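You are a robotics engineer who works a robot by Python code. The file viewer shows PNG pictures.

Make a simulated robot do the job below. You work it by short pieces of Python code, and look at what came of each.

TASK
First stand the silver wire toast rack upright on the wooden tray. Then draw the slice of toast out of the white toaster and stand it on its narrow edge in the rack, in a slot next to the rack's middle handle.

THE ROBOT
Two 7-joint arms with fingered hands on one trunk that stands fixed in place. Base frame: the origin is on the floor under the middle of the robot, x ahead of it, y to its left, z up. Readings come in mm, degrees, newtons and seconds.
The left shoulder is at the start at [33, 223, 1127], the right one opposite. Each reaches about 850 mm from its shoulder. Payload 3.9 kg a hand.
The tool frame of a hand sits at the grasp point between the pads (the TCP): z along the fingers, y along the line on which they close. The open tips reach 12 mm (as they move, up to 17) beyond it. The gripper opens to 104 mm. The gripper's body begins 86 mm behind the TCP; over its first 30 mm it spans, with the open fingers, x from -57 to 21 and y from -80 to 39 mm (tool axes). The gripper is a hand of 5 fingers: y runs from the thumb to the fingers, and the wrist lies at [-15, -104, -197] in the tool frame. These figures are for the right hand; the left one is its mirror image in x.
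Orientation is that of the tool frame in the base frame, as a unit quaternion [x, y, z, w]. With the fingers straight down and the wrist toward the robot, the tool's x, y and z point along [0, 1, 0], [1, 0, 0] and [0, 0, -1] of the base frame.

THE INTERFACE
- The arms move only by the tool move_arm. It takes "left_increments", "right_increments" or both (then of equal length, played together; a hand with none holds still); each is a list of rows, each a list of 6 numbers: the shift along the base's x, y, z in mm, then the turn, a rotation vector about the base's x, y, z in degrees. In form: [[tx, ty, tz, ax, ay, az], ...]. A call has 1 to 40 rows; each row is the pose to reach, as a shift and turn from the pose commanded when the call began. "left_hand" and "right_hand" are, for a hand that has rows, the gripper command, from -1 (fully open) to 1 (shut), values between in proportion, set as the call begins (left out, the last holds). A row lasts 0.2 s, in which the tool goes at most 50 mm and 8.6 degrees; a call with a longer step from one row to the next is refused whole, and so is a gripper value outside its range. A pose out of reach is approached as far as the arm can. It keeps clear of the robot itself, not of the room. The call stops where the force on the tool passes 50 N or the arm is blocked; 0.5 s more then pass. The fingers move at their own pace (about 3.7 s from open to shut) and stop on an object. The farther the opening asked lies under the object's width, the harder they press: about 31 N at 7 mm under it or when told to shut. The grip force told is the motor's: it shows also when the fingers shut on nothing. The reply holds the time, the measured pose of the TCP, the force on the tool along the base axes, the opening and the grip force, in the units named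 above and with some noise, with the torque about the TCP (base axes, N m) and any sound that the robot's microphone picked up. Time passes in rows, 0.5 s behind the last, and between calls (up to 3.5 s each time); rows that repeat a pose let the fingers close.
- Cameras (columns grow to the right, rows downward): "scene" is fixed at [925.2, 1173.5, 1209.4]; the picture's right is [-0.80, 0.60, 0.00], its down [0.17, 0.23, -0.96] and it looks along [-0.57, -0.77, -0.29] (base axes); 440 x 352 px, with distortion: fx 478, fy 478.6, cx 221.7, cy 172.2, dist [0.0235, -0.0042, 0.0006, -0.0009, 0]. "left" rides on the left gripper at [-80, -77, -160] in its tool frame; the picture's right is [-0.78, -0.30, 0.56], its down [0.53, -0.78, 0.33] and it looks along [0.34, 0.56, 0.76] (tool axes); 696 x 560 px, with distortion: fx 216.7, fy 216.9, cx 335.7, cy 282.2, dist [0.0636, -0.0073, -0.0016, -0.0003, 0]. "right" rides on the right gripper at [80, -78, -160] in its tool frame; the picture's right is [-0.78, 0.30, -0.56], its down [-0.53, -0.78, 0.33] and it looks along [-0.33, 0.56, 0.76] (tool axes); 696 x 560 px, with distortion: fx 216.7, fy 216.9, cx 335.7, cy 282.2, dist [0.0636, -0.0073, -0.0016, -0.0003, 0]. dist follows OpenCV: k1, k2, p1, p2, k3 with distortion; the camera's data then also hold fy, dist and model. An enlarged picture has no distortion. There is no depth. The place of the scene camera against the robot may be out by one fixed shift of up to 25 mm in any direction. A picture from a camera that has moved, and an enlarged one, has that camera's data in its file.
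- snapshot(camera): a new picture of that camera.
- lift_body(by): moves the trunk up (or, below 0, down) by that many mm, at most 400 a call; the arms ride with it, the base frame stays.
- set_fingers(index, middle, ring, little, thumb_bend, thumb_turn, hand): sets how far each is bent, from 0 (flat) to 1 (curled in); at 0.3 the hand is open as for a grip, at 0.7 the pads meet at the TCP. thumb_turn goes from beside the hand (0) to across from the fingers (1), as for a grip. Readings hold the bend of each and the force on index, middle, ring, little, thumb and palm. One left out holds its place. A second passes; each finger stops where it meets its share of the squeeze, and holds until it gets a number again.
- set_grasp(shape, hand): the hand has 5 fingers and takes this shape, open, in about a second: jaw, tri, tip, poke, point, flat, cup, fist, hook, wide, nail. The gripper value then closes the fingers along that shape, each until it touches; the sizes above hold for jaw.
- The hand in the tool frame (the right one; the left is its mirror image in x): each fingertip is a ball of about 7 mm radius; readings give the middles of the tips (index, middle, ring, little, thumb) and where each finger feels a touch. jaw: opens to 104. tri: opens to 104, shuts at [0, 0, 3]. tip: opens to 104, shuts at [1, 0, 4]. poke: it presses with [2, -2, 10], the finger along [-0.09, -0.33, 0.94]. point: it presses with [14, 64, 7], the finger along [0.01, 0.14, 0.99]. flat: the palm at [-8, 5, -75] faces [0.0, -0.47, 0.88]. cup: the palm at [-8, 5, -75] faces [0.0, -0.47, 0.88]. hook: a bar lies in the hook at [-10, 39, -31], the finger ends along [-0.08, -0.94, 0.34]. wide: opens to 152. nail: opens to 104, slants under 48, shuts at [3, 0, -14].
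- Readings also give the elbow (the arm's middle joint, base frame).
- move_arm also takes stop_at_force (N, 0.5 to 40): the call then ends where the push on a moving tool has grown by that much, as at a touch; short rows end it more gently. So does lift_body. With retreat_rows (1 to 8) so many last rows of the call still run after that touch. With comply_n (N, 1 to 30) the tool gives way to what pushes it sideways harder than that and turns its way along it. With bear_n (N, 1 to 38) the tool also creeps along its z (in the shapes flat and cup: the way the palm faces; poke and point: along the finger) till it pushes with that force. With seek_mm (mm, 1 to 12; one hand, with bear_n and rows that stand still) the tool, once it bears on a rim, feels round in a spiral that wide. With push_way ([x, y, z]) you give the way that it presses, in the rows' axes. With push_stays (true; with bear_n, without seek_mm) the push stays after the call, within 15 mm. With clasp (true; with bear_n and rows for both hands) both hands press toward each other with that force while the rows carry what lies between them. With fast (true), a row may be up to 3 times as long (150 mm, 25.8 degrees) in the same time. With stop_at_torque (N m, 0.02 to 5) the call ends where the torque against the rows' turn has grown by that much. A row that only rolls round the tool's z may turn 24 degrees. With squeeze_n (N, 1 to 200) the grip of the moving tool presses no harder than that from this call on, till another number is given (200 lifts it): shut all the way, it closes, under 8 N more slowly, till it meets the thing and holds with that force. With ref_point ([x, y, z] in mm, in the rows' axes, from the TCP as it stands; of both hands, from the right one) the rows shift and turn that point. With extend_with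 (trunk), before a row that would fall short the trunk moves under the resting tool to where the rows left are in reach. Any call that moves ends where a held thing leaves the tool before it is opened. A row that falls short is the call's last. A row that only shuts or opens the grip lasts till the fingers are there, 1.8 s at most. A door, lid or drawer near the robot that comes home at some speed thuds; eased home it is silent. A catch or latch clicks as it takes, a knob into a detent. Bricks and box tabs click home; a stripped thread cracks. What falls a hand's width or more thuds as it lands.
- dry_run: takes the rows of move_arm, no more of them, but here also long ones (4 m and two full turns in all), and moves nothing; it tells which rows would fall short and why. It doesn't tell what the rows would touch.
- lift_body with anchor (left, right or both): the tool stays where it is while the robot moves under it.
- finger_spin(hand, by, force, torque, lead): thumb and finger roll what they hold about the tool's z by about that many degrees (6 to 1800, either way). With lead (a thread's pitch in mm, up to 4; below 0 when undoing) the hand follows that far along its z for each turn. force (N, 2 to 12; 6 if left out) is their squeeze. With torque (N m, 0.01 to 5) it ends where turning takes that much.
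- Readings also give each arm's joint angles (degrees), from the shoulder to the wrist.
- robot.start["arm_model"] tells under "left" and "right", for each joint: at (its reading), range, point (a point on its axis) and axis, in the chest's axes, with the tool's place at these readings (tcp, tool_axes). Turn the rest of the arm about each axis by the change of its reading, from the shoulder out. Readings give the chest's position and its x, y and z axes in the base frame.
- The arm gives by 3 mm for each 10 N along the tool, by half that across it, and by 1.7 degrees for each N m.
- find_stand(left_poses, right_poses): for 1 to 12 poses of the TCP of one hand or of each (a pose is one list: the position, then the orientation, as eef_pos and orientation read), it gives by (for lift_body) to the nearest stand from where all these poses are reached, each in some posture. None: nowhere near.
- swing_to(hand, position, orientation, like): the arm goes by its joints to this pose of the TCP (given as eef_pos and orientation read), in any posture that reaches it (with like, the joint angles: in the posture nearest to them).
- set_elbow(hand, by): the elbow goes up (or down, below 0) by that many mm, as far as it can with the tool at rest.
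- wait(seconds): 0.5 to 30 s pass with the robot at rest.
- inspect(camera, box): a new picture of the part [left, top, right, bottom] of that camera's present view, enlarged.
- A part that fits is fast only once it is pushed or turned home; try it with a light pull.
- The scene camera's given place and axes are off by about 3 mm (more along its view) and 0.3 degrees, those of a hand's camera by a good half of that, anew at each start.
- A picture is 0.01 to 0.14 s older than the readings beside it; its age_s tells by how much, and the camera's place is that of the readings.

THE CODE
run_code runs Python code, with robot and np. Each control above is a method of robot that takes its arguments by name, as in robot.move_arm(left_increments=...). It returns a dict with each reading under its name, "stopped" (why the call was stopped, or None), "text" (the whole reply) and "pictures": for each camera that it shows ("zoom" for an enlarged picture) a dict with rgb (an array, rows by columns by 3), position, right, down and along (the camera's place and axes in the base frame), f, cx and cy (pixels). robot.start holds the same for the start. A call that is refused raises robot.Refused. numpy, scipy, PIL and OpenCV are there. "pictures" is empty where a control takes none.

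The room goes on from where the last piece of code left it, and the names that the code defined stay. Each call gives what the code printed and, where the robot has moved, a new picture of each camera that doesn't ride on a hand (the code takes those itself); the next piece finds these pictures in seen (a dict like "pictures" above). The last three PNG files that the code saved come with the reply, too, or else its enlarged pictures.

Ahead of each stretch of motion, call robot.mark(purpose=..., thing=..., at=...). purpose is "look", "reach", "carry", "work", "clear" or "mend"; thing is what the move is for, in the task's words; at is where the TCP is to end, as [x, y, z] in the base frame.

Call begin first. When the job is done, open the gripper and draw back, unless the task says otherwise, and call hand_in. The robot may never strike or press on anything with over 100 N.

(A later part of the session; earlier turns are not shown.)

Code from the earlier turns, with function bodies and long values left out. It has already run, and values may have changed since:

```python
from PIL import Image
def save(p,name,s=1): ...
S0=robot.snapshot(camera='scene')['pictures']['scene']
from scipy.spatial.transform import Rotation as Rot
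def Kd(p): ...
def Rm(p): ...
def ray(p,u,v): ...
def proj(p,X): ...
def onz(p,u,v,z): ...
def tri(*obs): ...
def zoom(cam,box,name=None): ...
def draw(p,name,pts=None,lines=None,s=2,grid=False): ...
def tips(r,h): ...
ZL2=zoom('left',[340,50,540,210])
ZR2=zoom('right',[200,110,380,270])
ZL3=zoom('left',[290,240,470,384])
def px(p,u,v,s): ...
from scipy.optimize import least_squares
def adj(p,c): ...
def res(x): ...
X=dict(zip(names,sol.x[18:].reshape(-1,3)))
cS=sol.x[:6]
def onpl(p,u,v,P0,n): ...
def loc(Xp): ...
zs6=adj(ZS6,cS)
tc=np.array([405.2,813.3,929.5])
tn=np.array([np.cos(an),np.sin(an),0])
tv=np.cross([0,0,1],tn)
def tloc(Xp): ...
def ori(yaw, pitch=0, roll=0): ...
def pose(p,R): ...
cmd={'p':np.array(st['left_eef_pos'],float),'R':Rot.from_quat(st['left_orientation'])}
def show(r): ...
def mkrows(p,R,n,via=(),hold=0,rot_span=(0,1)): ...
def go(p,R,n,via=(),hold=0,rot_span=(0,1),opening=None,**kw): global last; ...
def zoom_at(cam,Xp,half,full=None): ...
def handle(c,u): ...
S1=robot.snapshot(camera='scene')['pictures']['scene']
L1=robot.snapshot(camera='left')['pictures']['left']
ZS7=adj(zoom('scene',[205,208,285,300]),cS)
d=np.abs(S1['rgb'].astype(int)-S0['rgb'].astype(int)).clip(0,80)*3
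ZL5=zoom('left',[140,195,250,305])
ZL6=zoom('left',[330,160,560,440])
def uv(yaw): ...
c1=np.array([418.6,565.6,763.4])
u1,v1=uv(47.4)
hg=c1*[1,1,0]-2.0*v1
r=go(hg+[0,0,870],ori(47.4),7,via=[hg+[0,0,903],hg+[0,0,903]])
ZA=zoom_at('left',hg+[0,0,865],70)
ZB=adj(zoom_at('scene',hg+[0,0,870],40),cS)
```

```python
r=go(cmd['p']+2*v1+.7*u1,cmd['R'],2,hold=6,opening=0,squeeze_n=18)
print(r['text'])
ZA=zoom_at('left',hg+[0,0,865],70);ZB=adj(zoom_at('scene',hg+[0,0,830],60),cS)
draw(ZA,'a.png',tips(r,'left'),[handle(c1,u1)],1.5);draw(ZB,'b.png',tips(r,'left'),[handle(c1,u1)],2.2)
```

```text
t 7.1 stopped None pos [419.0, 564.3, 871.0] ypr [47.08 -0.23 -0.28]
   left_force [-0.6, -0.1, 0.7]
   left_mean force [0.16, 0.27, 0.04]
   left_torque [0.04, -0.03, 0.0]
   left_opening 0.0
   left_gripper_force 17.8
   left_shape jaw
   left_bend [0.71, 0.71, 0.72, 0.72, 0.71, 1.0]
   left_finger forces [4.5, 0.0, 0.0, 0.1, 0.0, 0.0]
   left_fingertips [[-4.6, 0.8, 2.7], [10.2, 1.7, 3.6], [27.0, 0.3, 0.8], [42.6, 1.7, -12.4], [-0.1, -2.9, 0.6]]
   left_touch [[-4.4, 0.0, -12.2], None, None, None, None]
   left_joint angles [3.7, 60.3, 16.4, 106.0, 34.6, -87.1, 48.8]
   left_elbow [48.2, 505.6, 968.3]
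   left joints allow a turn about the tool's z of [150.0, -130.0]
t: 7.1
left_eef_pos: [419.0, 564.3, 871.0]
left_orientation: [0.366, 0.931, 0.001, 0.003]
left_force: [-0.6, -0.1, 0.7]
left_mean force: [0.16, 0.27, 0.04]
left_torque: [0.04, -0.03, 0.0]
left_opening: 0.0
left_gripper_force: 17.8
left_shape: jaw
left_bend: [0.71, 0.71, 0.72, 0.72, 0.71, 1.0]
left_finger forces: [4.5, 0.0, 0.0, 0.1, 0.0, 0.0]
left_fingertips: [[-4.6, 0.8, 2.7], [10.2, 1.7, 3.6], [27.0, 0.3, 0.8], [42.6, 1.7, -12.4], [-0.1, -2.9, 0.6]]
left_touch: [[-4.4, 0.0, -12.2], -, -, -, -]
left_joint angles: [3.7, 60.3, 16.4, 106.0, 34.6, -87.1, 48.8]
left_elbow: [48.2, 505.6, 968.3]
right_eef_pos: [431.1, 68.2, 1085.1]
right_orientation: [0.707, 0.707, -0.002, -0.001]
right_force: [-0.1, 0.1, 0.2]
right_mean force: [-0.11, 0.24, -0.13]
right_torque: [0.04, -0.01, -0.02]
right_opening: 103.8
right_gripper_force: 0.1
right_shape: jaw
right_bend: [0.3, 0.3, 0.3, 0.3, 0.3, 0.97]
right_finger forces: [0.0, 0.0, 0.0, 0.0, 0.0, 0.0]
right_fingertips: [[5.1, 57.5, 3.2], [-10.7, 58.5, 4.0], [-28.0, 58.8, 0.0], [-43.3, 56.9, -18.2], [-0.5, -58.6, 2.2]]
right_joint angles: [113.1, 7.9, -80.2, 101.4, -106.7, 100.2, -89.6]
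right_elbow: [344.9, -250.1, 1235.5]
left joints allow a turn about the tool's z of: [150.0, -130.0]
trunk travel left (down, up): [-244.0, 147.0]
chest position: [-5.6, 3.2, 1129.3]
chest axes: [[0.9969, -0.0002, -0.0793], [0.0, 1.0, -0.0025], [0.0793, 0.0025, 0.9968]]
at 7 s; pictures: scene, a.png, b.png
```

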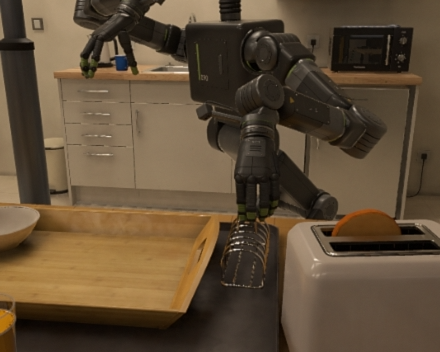

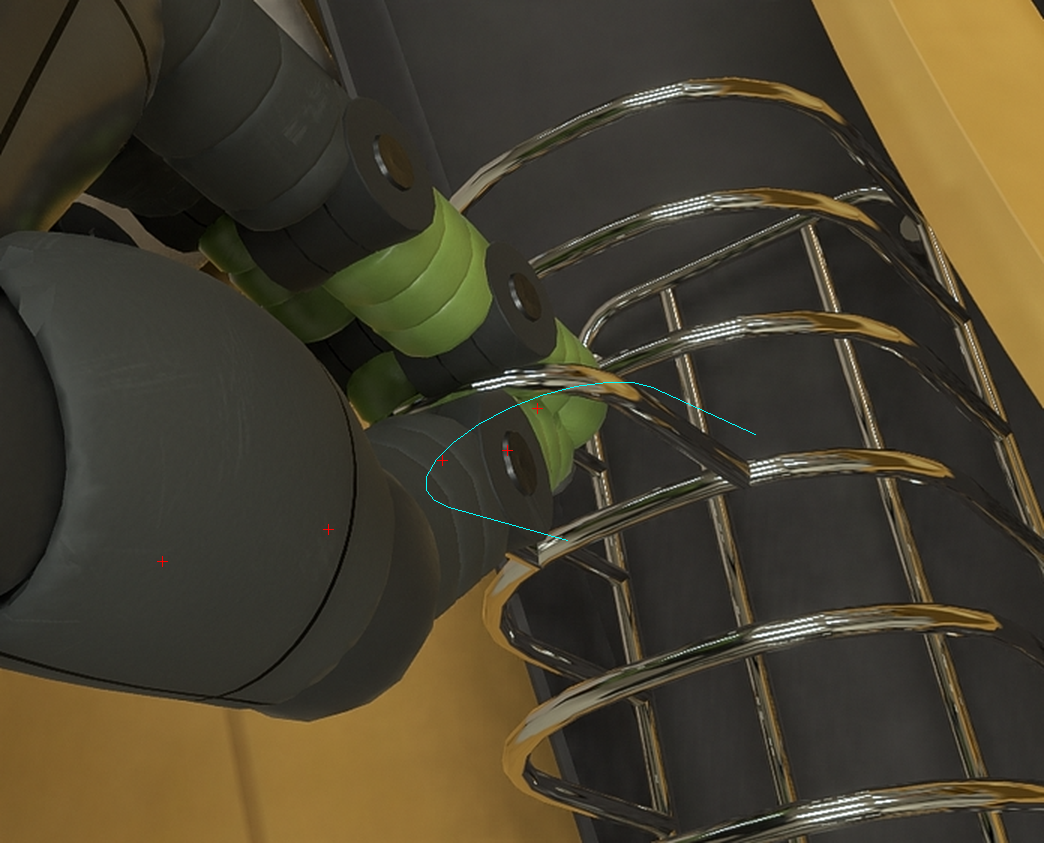

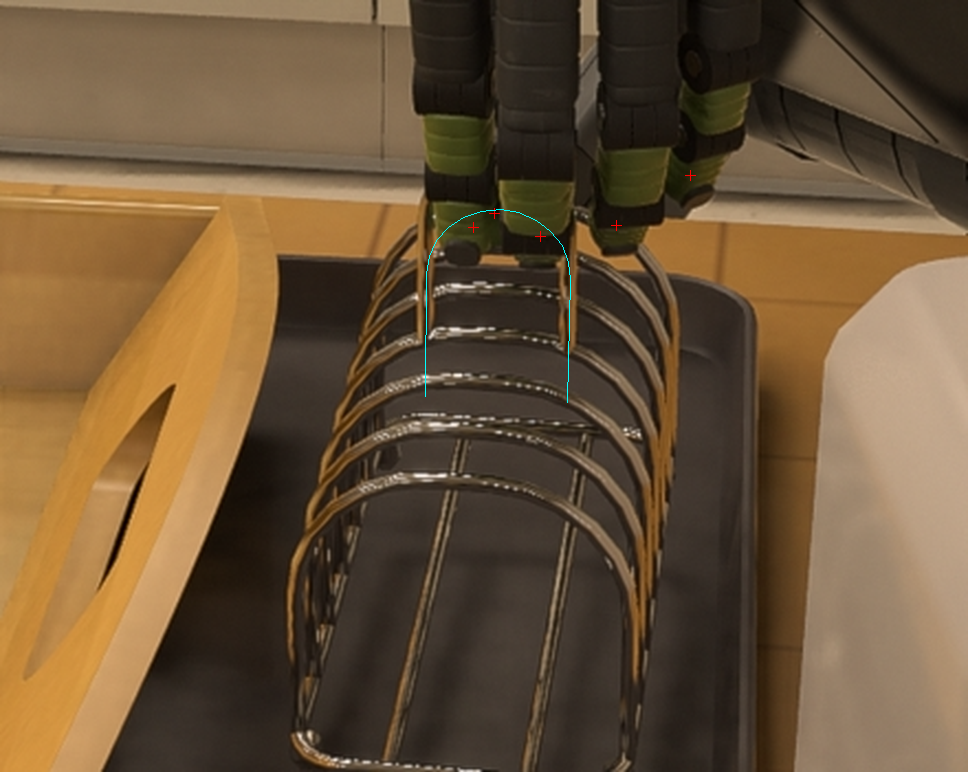

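```python
RM=dict(r1=[72.5,-15,0],r2=[72.5,15,0],r3=[-72.5,-15,0],r4=[-72.5,15,0],h1=[0,-16.1,63.7],h2=[0,16.1,63.7],top=[0,0,109.5])
hp=np.array([(-35.5,1),(-36.8,22),(-36.7,38),(-34.5,48),(-30,55),(-24.5,60),(-16,63.7),(-8,65.6),(0,66)]);hp=np.r_[hp,hp[-2::-1]*[-1,1]]
PITCH=20.8
def racklines(c,R):
    L=[np.c_[np.full(len(hp),k*PITCH),hp] for k in range(-3,4)]
    L+=[np.array([RM['r1'],RM['r3']]),np.array([RM['r2'],RM['r4']]),np.array(handle(np.zeros(3),np.array([1.,0,0])))]
    L+=[np.array([(72.5,-27,0),(72.5,27,0),(64,35.5,0),(-64,35.5,0),(-72.5,27,0),(-72.5,-27,0),(-64,-35.5,0),(64,-35.5,0),(72.5,-27,0)])]
    return [R.apply(l)+c for l in L]
def fitrack(obs,c,yaw):
    def f(x):
        R=Rot.from_euler('ZYX',x[3:],degrees=True);e=[]
        for n,o in obs:
            Xp=R.apply(RM[n])+x[:3];e+=list((proj(o[0],Xp)[0]-o[1:])*((Xp-o[0]['position'])@o[0]['along'])/o[0]['f'])
        return e
    s=least_squares(f,np.r_[c,yaw,0,0]);print(s.x,np.abs(s.fun).max());return s.x[:3],Rot.from_euler('ZYX',s.x[3:],degrees=True)
c2,R2=fitrack([('r1',px(ZA,803,216,1.5)),('r2',px(ZA,664,284,1.5)),('h1',px(ZA,745,473,1.5)),('h2',px(ZA,538,553,1.5)),('r1',px(ZB,389,768,2.2)),('r2',px(ZB,531,774,2.2)),('h1',px(ZB,421,340,2.2)),('h2',px(ZB,567,346,2.2))],c1,47)
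ZA=zoom_at('left',hg+[0,0,830],110);ZB=adj(zoom_at('scene',hg+[0,0,810],70),cS)
draw(ZA,'a.png',None,racklines(c2,R2),1.5);draw(ZB,'b.png',None,racklines(c2,R2),2.2)
print('bowl',tri(px(ZL2,563,440,1.5),px(ZR2,431,512,1.5)))
print('tray end top',tri(px(ZL3,430,516,1.5),px(ZL6,425,445,1.8)))
```

```text
[407.15 556.28 775.34  41.53   7.96   1.85] 1.835040592736545
bowl (array([732.2, 180.2, 827.5]), [0.5, 0.5])
tray end top (array([451.7, 528.3, 819.3]), [0.1, 0.1])
at 7 s; pictures: a.png, b.png
```

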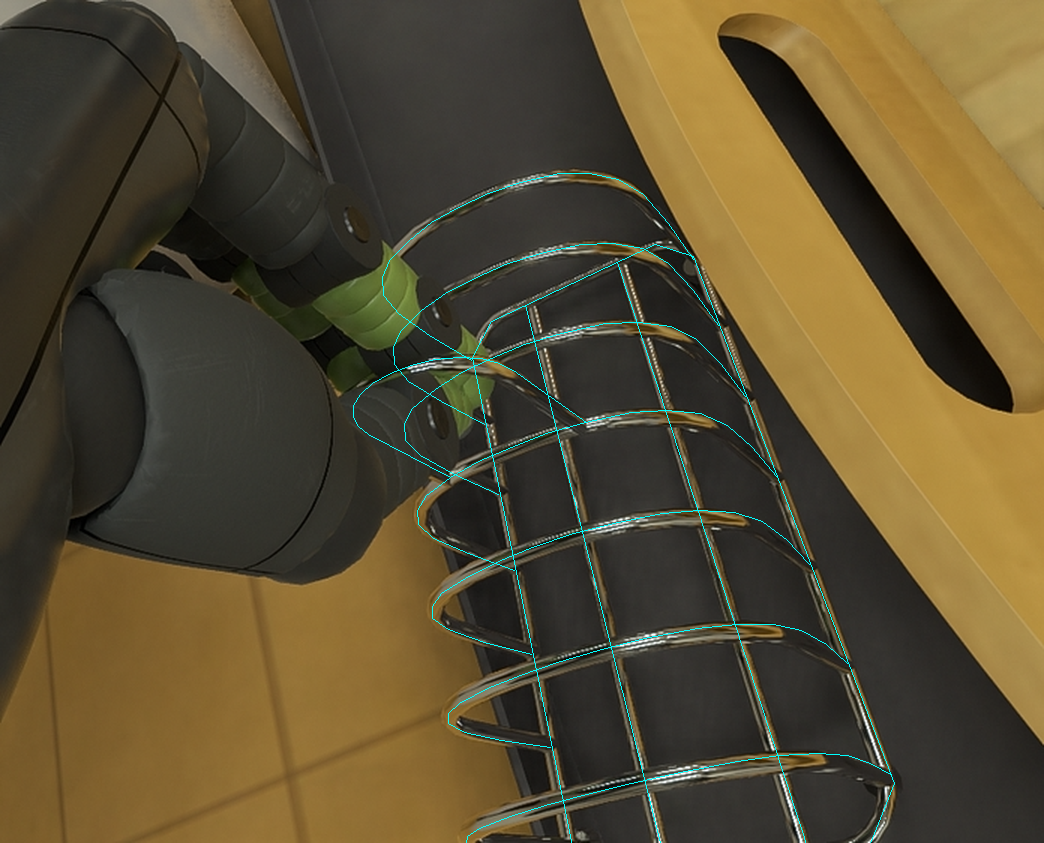

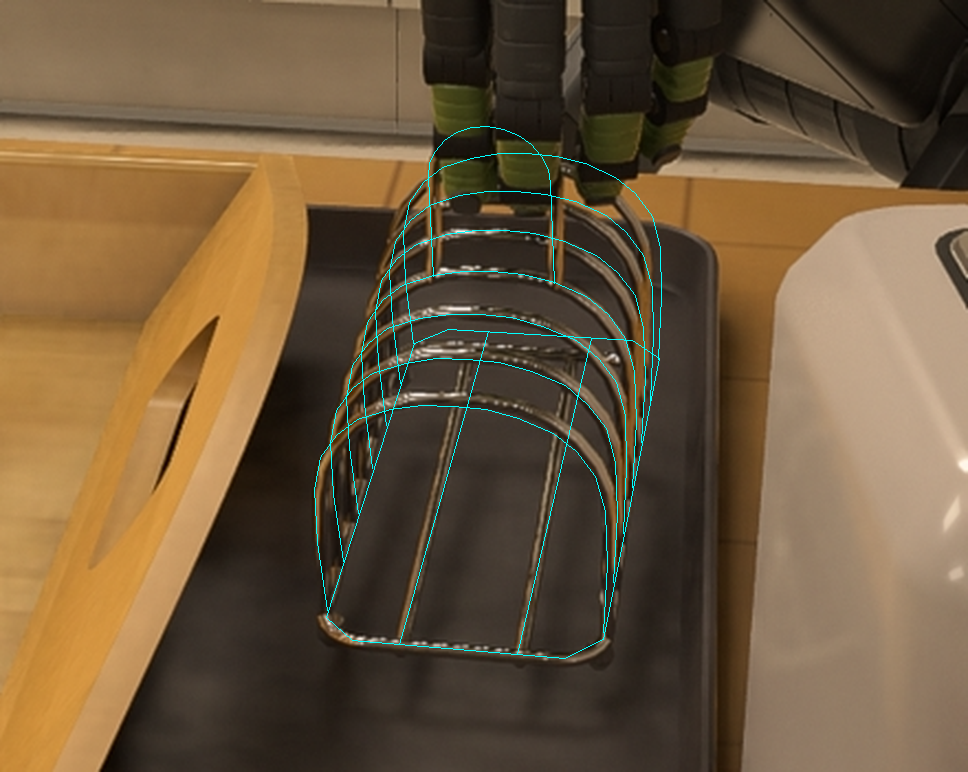

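```python
S=cmd['p'].copy();E=np.array([590.,410.,897.])
via=[S+[0,0,120],S+[0,0,140],S+[0,0,140],E+[0,0,125]]
rows=np.array(mkrows(E,ori(51),22,via))
print(np.c_[np.linalg.norm(rows[:,:2],axis=1),rows[:,2]].T)
hd=np.linalg.norm(rows[:,:2],axis=1)
assert (rows[(hd>10)&(hd<130),2]>85).all()
robot.mark(purpose='carry',thing='silver wire toast rack',at=[590.,410.,876.])
r=go(E,ori(51),22,via,rot_span=(.3,.85))
ZA=zoom_at('left',E+[0,0,-60],100);ZB=adj(zoom_at('scene',E+[0,0,-60],55),cS)
draw(ZA,'a.png',None,None,1.5);draw(ZB,'b.png',None,None,2.2)
```

```text
[[  0.     0.     0.     0.01   0.08   0.43   2.03   9.29  30.24  57.23  85.1  112.68 139.18 163.79 185.6  203.61 216.94 225.31 229.52 231.1  231.46
  231.49]
 [  2.     7.94  17.72  31.13  47.9   67.68  90.01 113.27 128.06 131.9  130.73 126.53 119.85 110.86  99.61  86.35  71.77  57.28  44.57  34.93  29.
   27.  ]]
t 11.9 stopped None pos [590.9, 410.1, 897.7] ypr [50.74  0.18 -0.18]
   left_force [0.0, -0.1, -0.8]
   left_torque [0.02, -0.04, 0.01]
   left_opening 0.0
   left_gripper_force 18.2
   left_shape jaw
   left_bend [0.72, 0.7, 0.72, 0.72, 0.71, 1.0]
   left_finger forces [2.3, 0.1, 0.0, 0.1, 0.1, 0.0]
   left_fingertips [[-5.4, -2.8, 3.3], [10.6, 4.0, 5.5], [27.0, 0.3, 0.8], [42.6, 1.7, -12.4], [4.5, -2.2, 0.2]]
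   left_touch [[-4.1, -0.3, -12.9], None, None, None, None]
   left_joint angles [55.7, 39.4, -30.0, 84.9, 19.0, -100.1, 61.0]
   left_elbow [246.4, 422.0, 977.6]
   left joints allow a turn about the tool's z of [130.0, -80.0]
at 12 s; pictures: scene, a.png, b.png
```

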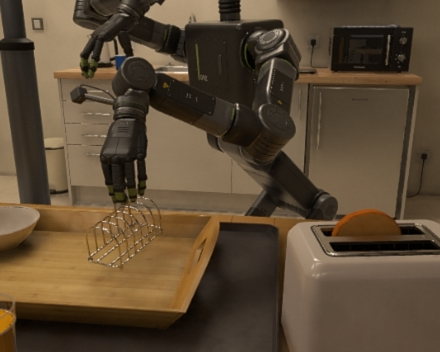

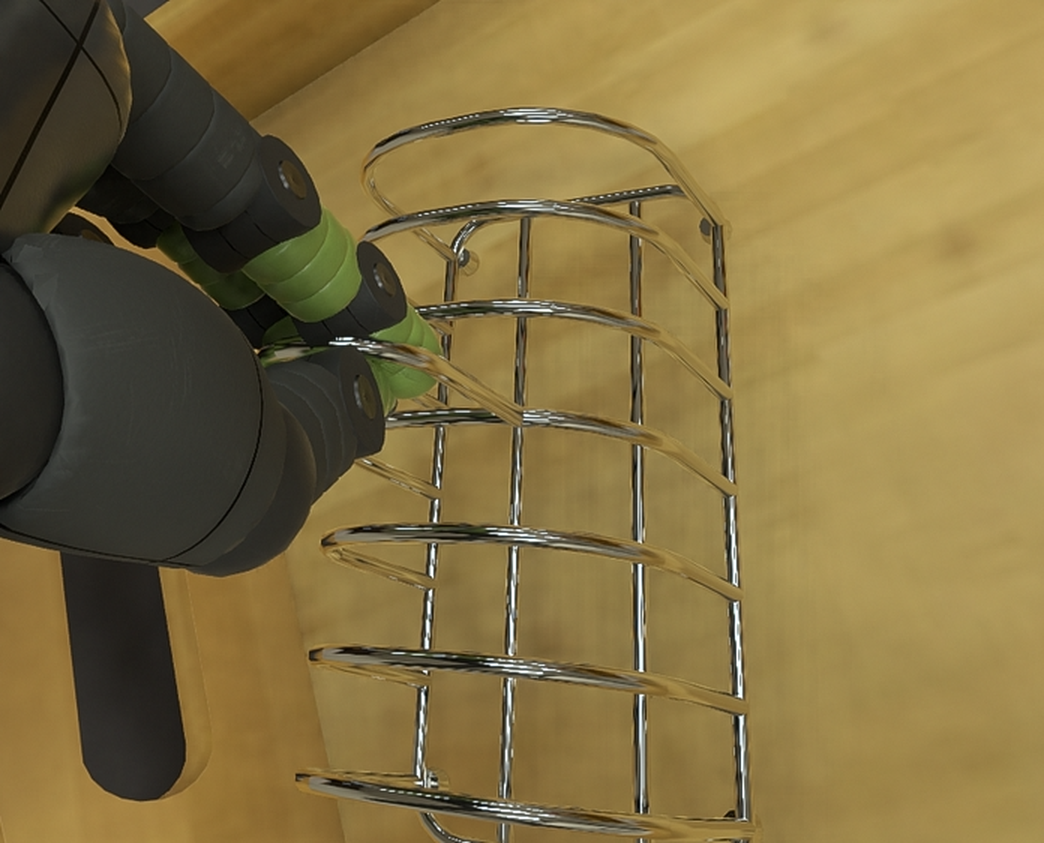

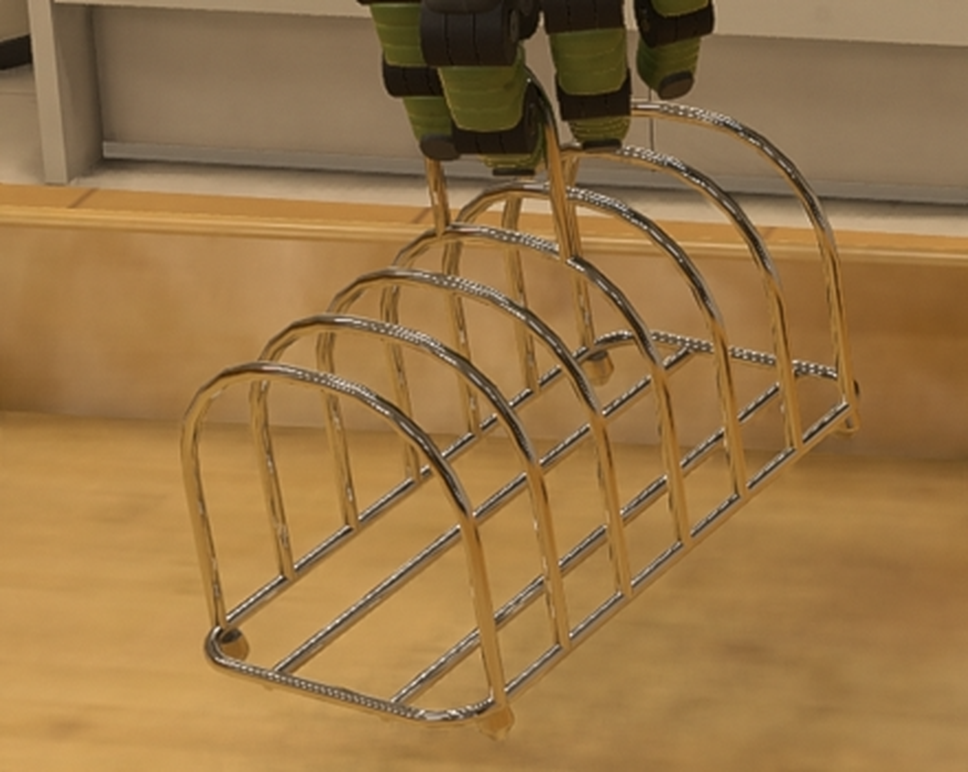

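```python
c2,R2=fitrack([('r1',px(ZA,636,195,1.5)),('h1',px(ZA,520,416,1.5)),('r1',px(ZB,273,678,2.2)),('r2',px(ZB,388,710,2.2)),('h1',px(ZB,443,231,2.2)),('h2',px(ZB,567,257,2.2)),('r3',px(ZB,694,345,2.2))],[590,410,800],35)
draw(ZA,'a.png',None,racklines(c2,R2),1.5);draw(ZB,'b.png',None,racklines(c2,R2),2.2)
print(R2.apply(RM['top'])+c2, R2.apply([[a*63,b*33,-8] for a in(1,-1) for b in (1,-1)])+c2)
```

```text
[578.67 410.75 805.71  25.85   6.81   1.87] 1.2357047539379897
[591.91 413.19 914.38] [[619.73 467.59 791.37]
 [648.26 408.11 789.23]
 [507.14 413.03 806.32]
 [535.68 353.55 804.17]]
at 12 s; pictures: a.png, b.png
```

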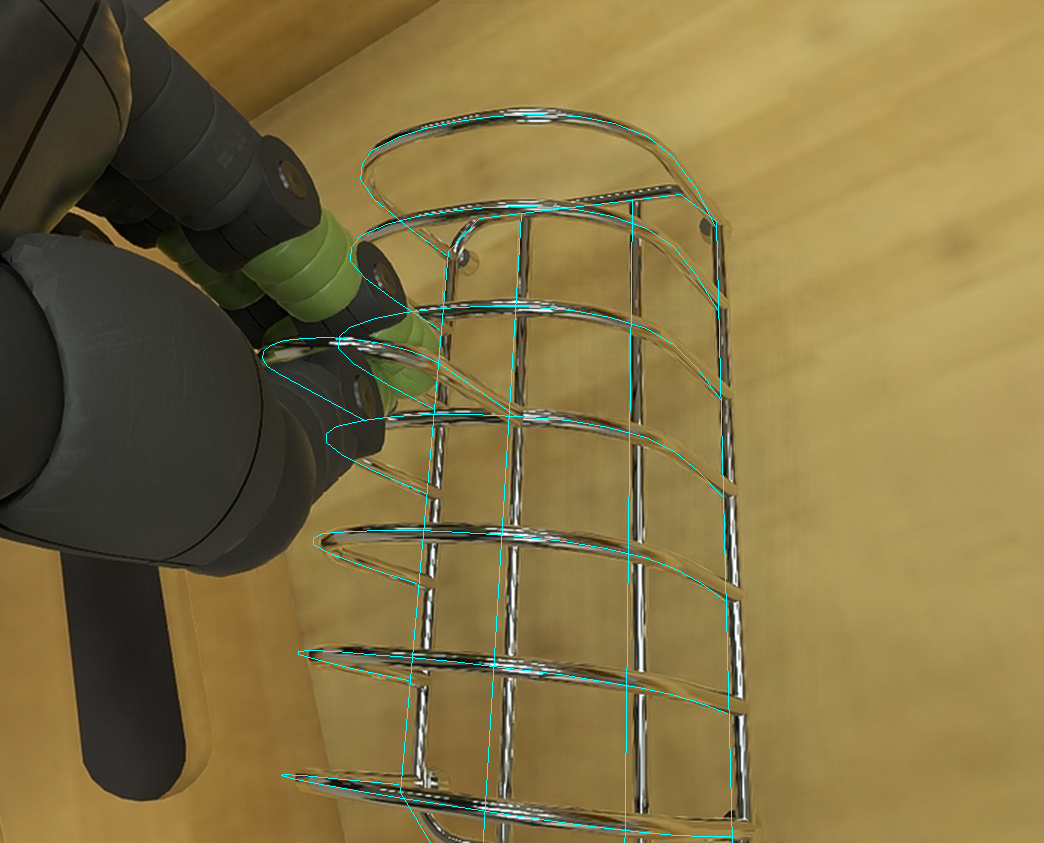

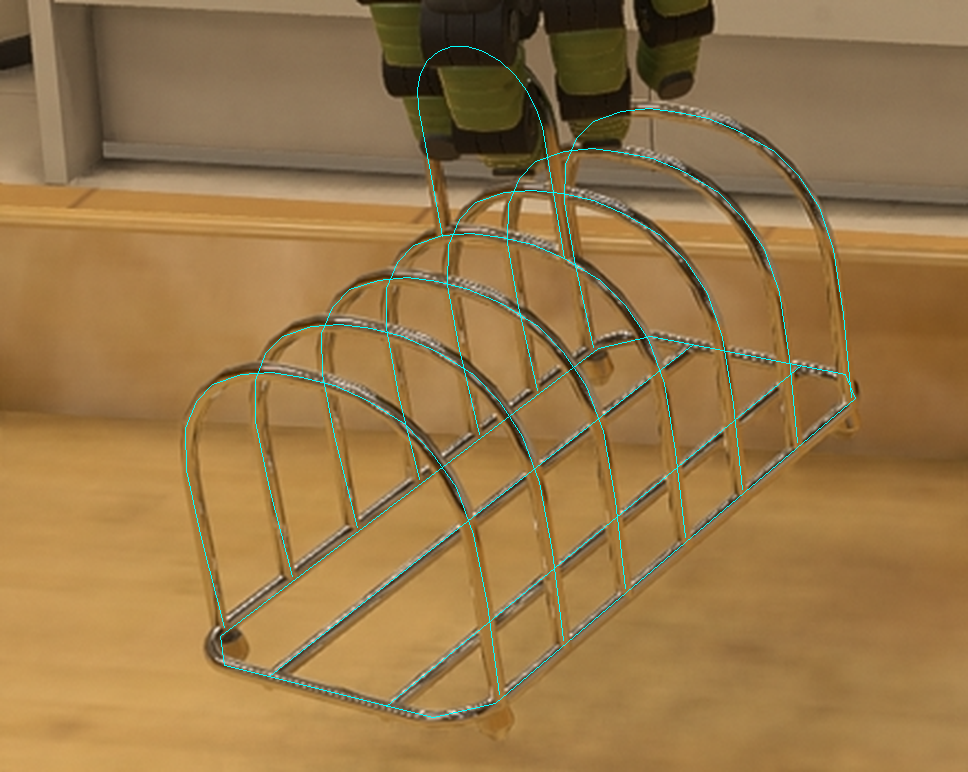

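```python
dR=Rot.from_euler('z',26.2,degrees=True)*R2.inv()
top=R2.apply(RM['top'])+c2
pt=top+dR.apply(cmd['p']-top)+[0,0,-33.5]
print(pt)
r=go(pt,dR*cmd['R'],8,rot_span=(0,.7),stop_at_force=3.5)
ZA=zoom_at('left',pt+[0,0,-60],110);ZB=adj(zoom_at('scene',pt+[0,0,-55],55),cS)
c3=np.array([top[0],top[1],773]);R3=Rot.from_euler('z',26.2,degrees=True)
draw(ZA,'a.png',None,racklines(c3,R3),1.5);draw(ZB,'b.png',None,racklines(c3,R3),2.2)
```

```text
[592.14 410.39 863.33]
t 13.9 stopped None pos [591.5, 407.3, 864.7] ypr [51.83 -5.21 -4.88]
   left_force [0.3, -0.3, -1.1]
   left_torque [0.03, -0.02, 0.01]
   left_opening 0.0
   left_gripper_force 17.7
   left_shape jaw
   left_bend [0.72, 0.7, 0.72, 0.72, 0.71, 1.0]
   left_finger forces [2.3, 0.1, 0.0, 0.0, 0.0, 0.1]
   left_fingertips [[-5.4, -2.8, 3.3], [10.6, 4.0, 5.5], [27.0, 0.3, 0.8], [42.6, 1.7, -12.4], [4.5, -2.2, 0.2]]
   left_touch [[-2.6, 0.1, -12.8], None, None, None, None]
   left_joint angles [48.7, 41.3, -30.6, 89.5, 15.1, -92.6, 68.7]
   left_elbow [220.0, 430.0, 957.7]
   left joints allow a turn about the tool's z of [140.0, -90.0]
at 14 s; pictures: scene, a.png, b.png
```

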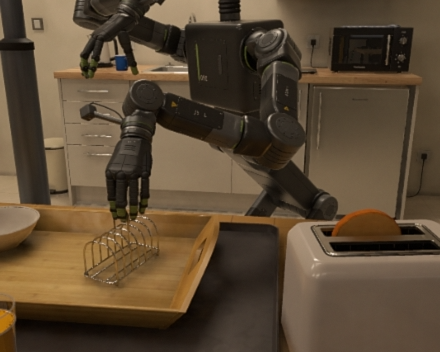

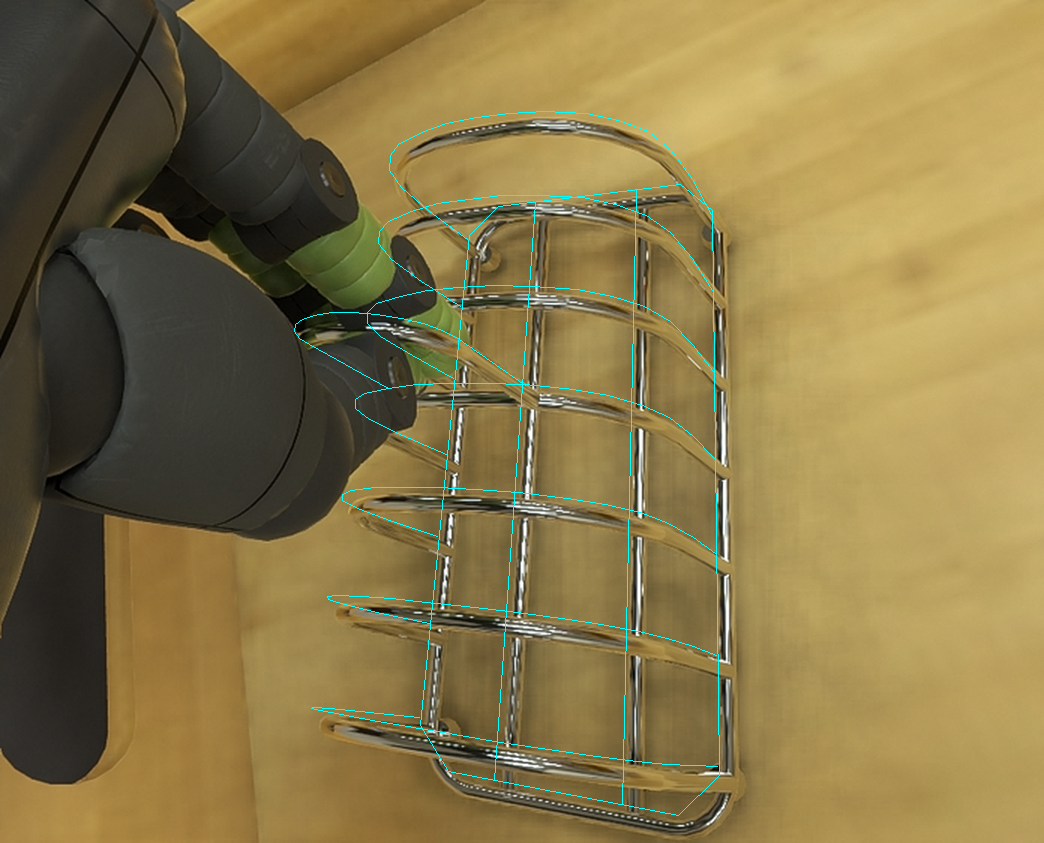

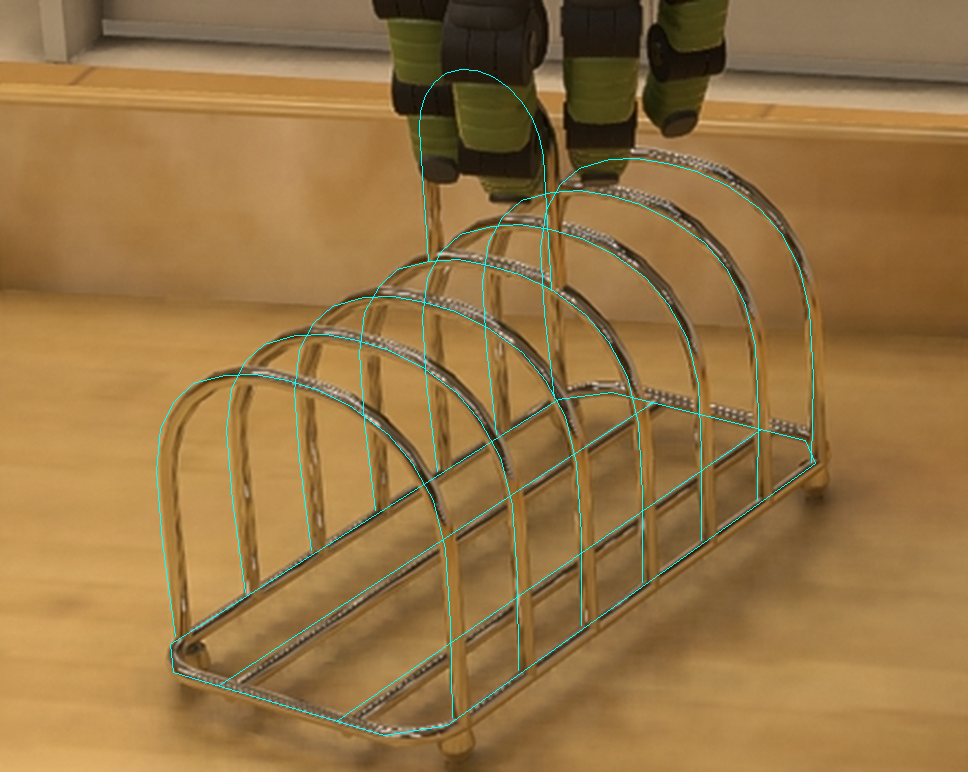

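```python
r=go(cmd['p']+[0,0,-4],cmd['R'],3,stop_at_force=3)
ZA=zoom_at('left',pt+[0,0,-60],110);ZB=adj(zoom_at('scene',pt+[0,0,-55],55),cS)
draw(ZA,'a.png',None,None,1.5);draw(ZB,'b.png',None,racklines(c3,R3),2.2)
```

```text
t 15.2 stopped stopped in row 3 (left hand): the force on the tool changed by as much as was asked; the commanded pose now lies on the row's line, as far along as the tool got pos [592.1, 409.6, 864.1] ypr [51.85 -5.06 -4.8 ]
   left_force [-0.2, -0.1, -1.6]
   left_torque [-0.01, 0.0, 0.0]
   left_opening 0.0
   left_gripper_force 17.8
   left_shape jaw
   left_bend [0.72, 0.7, 0.72, 0.72, 0.71, 1.0]
   left_finger forces [1.6, 0.1, 0.1, 0.0, 0.0, 0.0]
   left_fingertips [[-5.4, -1.8, 2.2], [10.6, 4.0, 5.5], [27.0, 0.3, 0.8], [42.6, 1.7, -12.4], [4.5, -2.2, 0.2]]
   left_touch [[-3.6, -1.0, -14.7], None, None, None, None]
   left_joint angles [48.5, 41.2, -30.6, 89.2, 15.0, -92.3, 68.6]
   left_elbow [221.0, 431.5, 956.8]
   left joints allow a turn about the tool's z of [140.0, -50.0]
at 15 s; pictures: scene, a.png, b.png
```

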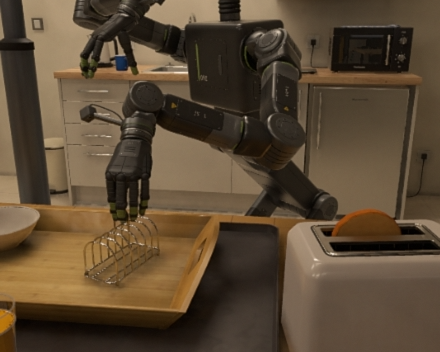

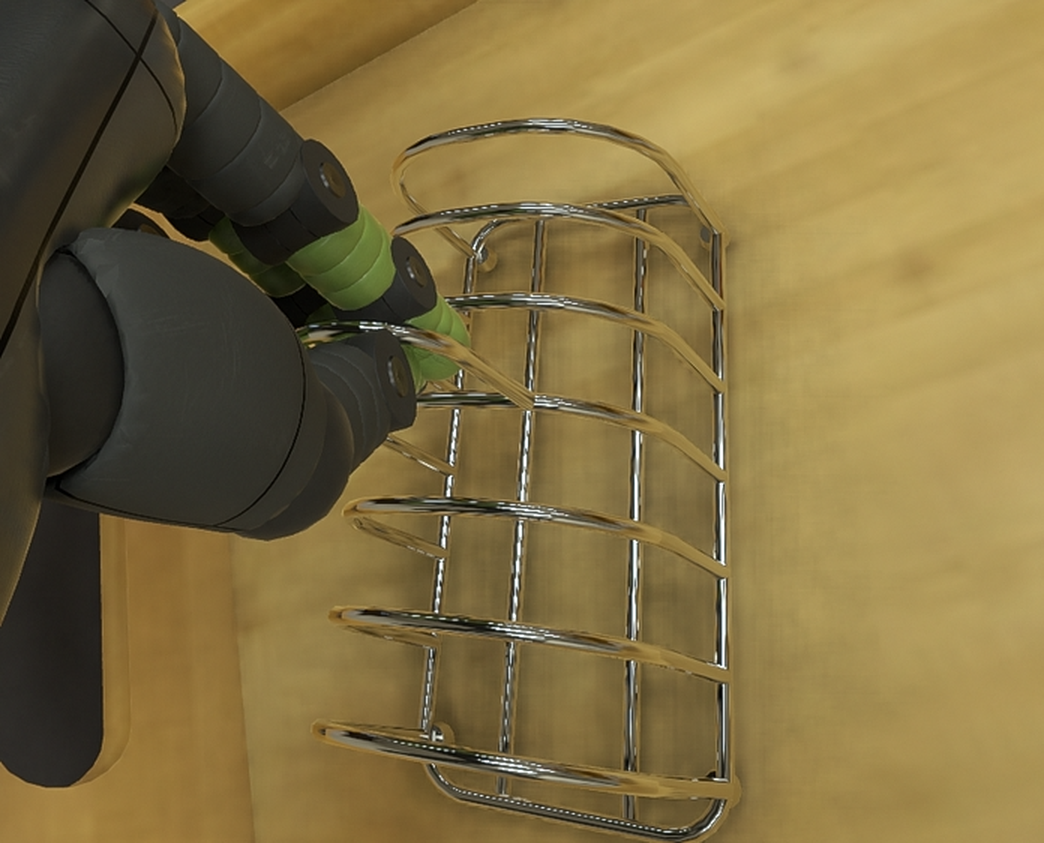

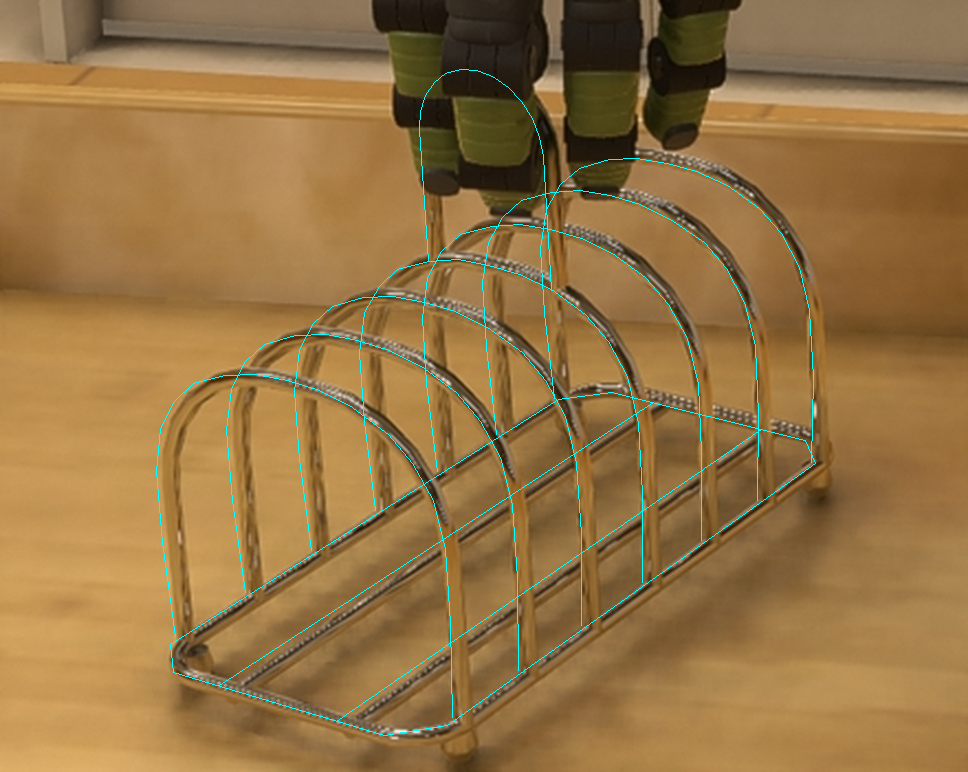

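```python
up=cmd['p']+[0,4,62]
robot.mark(purpose='clear',thing='silver wire toast rack',at=list(map(float,up)))
rows=[[0,0,0,0,0,0]]*7+mkrows(up,ori(53),6,rot_span=(.3,1))
r=robot.move_arm(left_increments=rows,left_hand=-0.35);last=r;show(r)
if not r['stopped']: cmd['p']=up;cmd['R']=ori(53)
ZA=zoom_at('left',[590,411,805],85);ZB=adj(zoom_at('scene',[590,411,820],55),cS)
draw(ZA,'a.png',None,None,1.6);draw(ZB,'b.png',None,None,2.5)
ZA3,ZB3=ZA,ZB
```

```text
t 19.6 stopped None pos [592.7, 412.2, 925.1] ypr [53.06 -0.11  0.04]
   left_force [0.0, 0.1, 0.0]
   left_torque [0.02, 0.03, 0.02]
   left_opening 68.7
   left_gripper_force 0.0
   left_shape jaw
   left_bend [0.43, 0.43, 0.43, 0.43, 0.44, 0.99]
   left_finger forces [0.1, 0.0, 0.1, 0.0, 0.0, 0.0]
   left_fingertips [[-5.6, 41.8, 3.5], [11.0, 41.9, 4.0], [28.2, 42.0, 1.0], [41.7, 43.7, -13.4], [-0.4, -43.0, 3.2]]
   left_joint angles [59.7, 39.0, -30.5, 83.8, 18.6, -103.6, 60.8]
   left_elbow [258.3, 423.5, 991.3]
   left joints allow a turn about the tool's z of [130.0, -80.0]
at 20 s; pictures: scene, a.png, b.png
```

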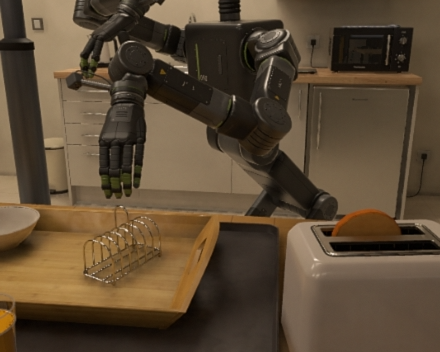

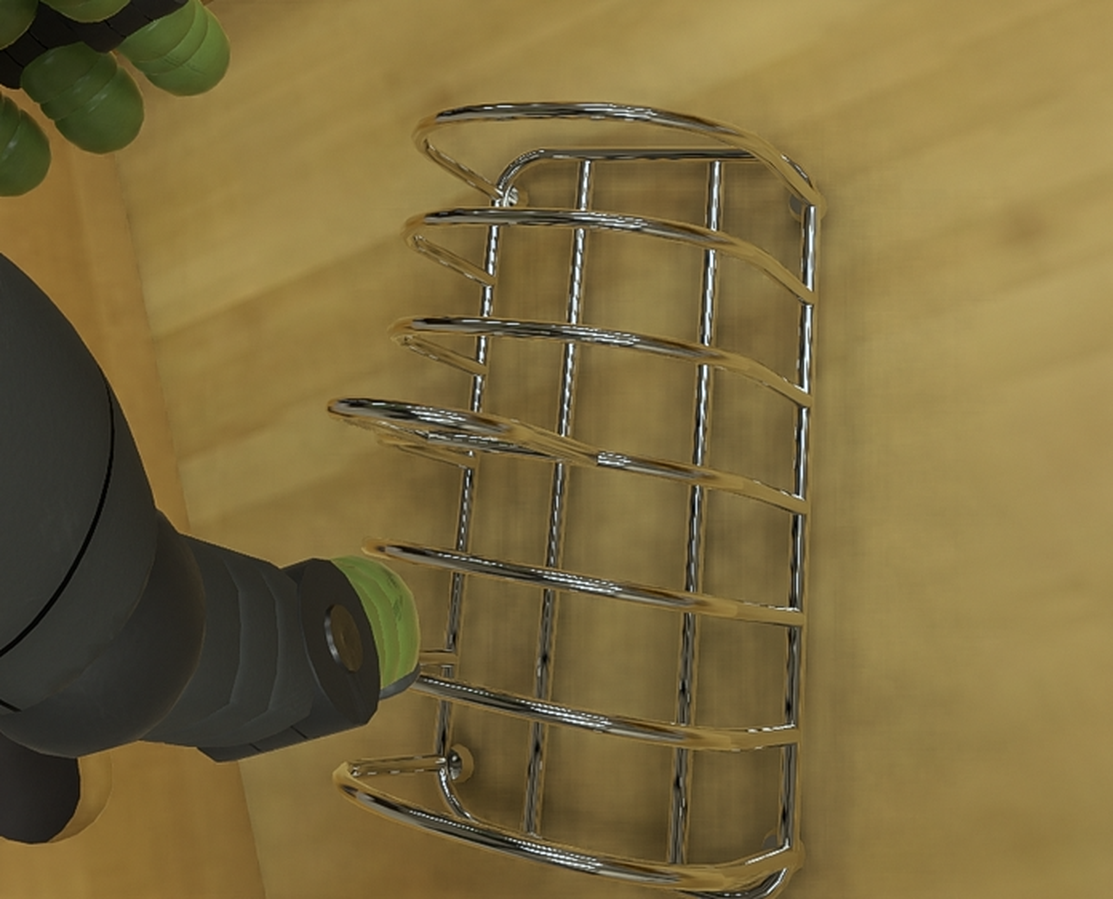

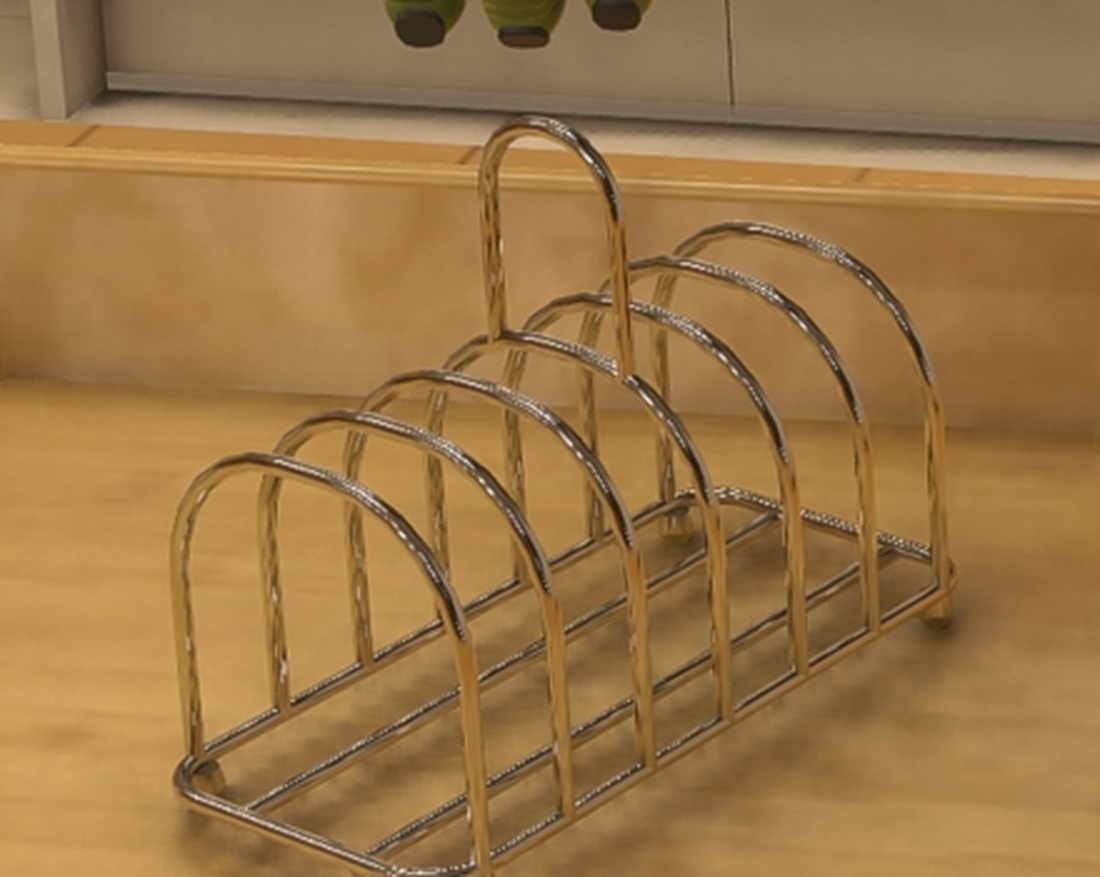

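```python
for k in range(-3,4):
    RM[f'R{k}']=[k*PITCH,-35.5,0];RM[f'L{k}']=[k*PITCH,35.5,0]
obs=[('r1',px(ZA,717,154,1.6)),('r2',px(ZA,587,154,1.6)),('h1',px(ZA,594,458,1.6)),('R3',px(ZA,812,203,1.6)),('R2',px(ZA,809,298,1.6)),('R1',px(ZA,805,400,1.6)),('R0',px(ZA,802,507,1.6)),('R-1',px(ZA,798,619,1.6)),('R-2',px(ZA,793,735,1.6)),('L2',px(ZA,490,280,1.6)),('L1',px(ZA,480,371,1.6)),('L0',px(ZA,470,461,1.6)),('L-2',px(ZA,451,659,1.6)),('L-3',px(ZA,442,764,1.6)),
('r1',px(ZB,242,814,2.5)),('r2',px(ZB,364,861,2.5)),('r3',px(ZB,781,509,2.5)),('h1',px(ZB,497,338,2.5)),('h2',px(ZB,627,373,2.5)),('L2',px(ZB,569,817,2.5)),('L1',px(ZB,648,769,2.5)),('L0',px(ZB,725,722,2.5)),('L-1',px(ZB,799,676,2.5)),('L-2',px(ZB,872,632,2.5)),('R2',px(ZB,283,711,2.5)),('R1',px(ZB,366,667,2.5))]
c3,R3=fitrack(obs,c3,26)
draw(ZA,'a.png',None,racklines(c3,R3),1.5)
print('vertex',tloc(tri(px(zs6,183,398,2.5),px(ZL5,566,278,1.5))[0]),tloc(tri(px(zs6,155,362,2.5),px(ZL5,568,305,1.5))[0]))
for u,v in[(645,330),(568,315),(480,332),(400,372),(345,432),(328,480),(330,540),(360,590),(410,620)]:
    print('back face',tloc(onpl(*px(ZL5,u,v,1.5),tc-6*tn,tn)))
for u,v in[(668,300),(566,278),(470,296),(410,326),(350,372),(328,405)]:
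    print('front edge',tloc(onpl(*px(ZL5,u,v,1.5),tc+5*tn,tn)))
slot=[tc+tn*a*14+tv*b*68.5 for a,b in((1,1),(1,-1),(-1,-1),(-1,1),(1,1))]
draw(ZL5,'b.png',None,[slot],1.5)
ZS8=adj(zoom('scene',[325,195,410,263]),cS);draw(ZS8,'c.png',None,[slot],2.5)
```

```text
[587.98 411.1  771.47  21.07   0.04  -0.03] 1.3821965672523118
vertex [  2.17 -47.18 938.7 ] [ -7.76 -47.05 938.7 ]
back face [ -6.   -49.16 923.56]
back face [ -6.   -44.63 936.55]
back face [ -6.   -32.96 947.02]
back face [ -6.   -17.66 953.75]
back face [ -6.    -0.36 955.02]
back face [ -6.    11.5  952.33]
back face [ -6.    24.95 945.54]
back face [ -6.    34.42 935.39]
back face [ -6.    37.78 924.02]
front edge [  5.   -52.48 919.45]
front edge [  5.   -46.52 937.19]
front edge [  5.   -33.57 948.78]
front edge [  5.   -21.87 953.9 ]
front edge [  5.    -6.9  957.35]
front edge [  5.     2.07 956.96]
at 20 s; pictures: a.png, b.png, c.png
```

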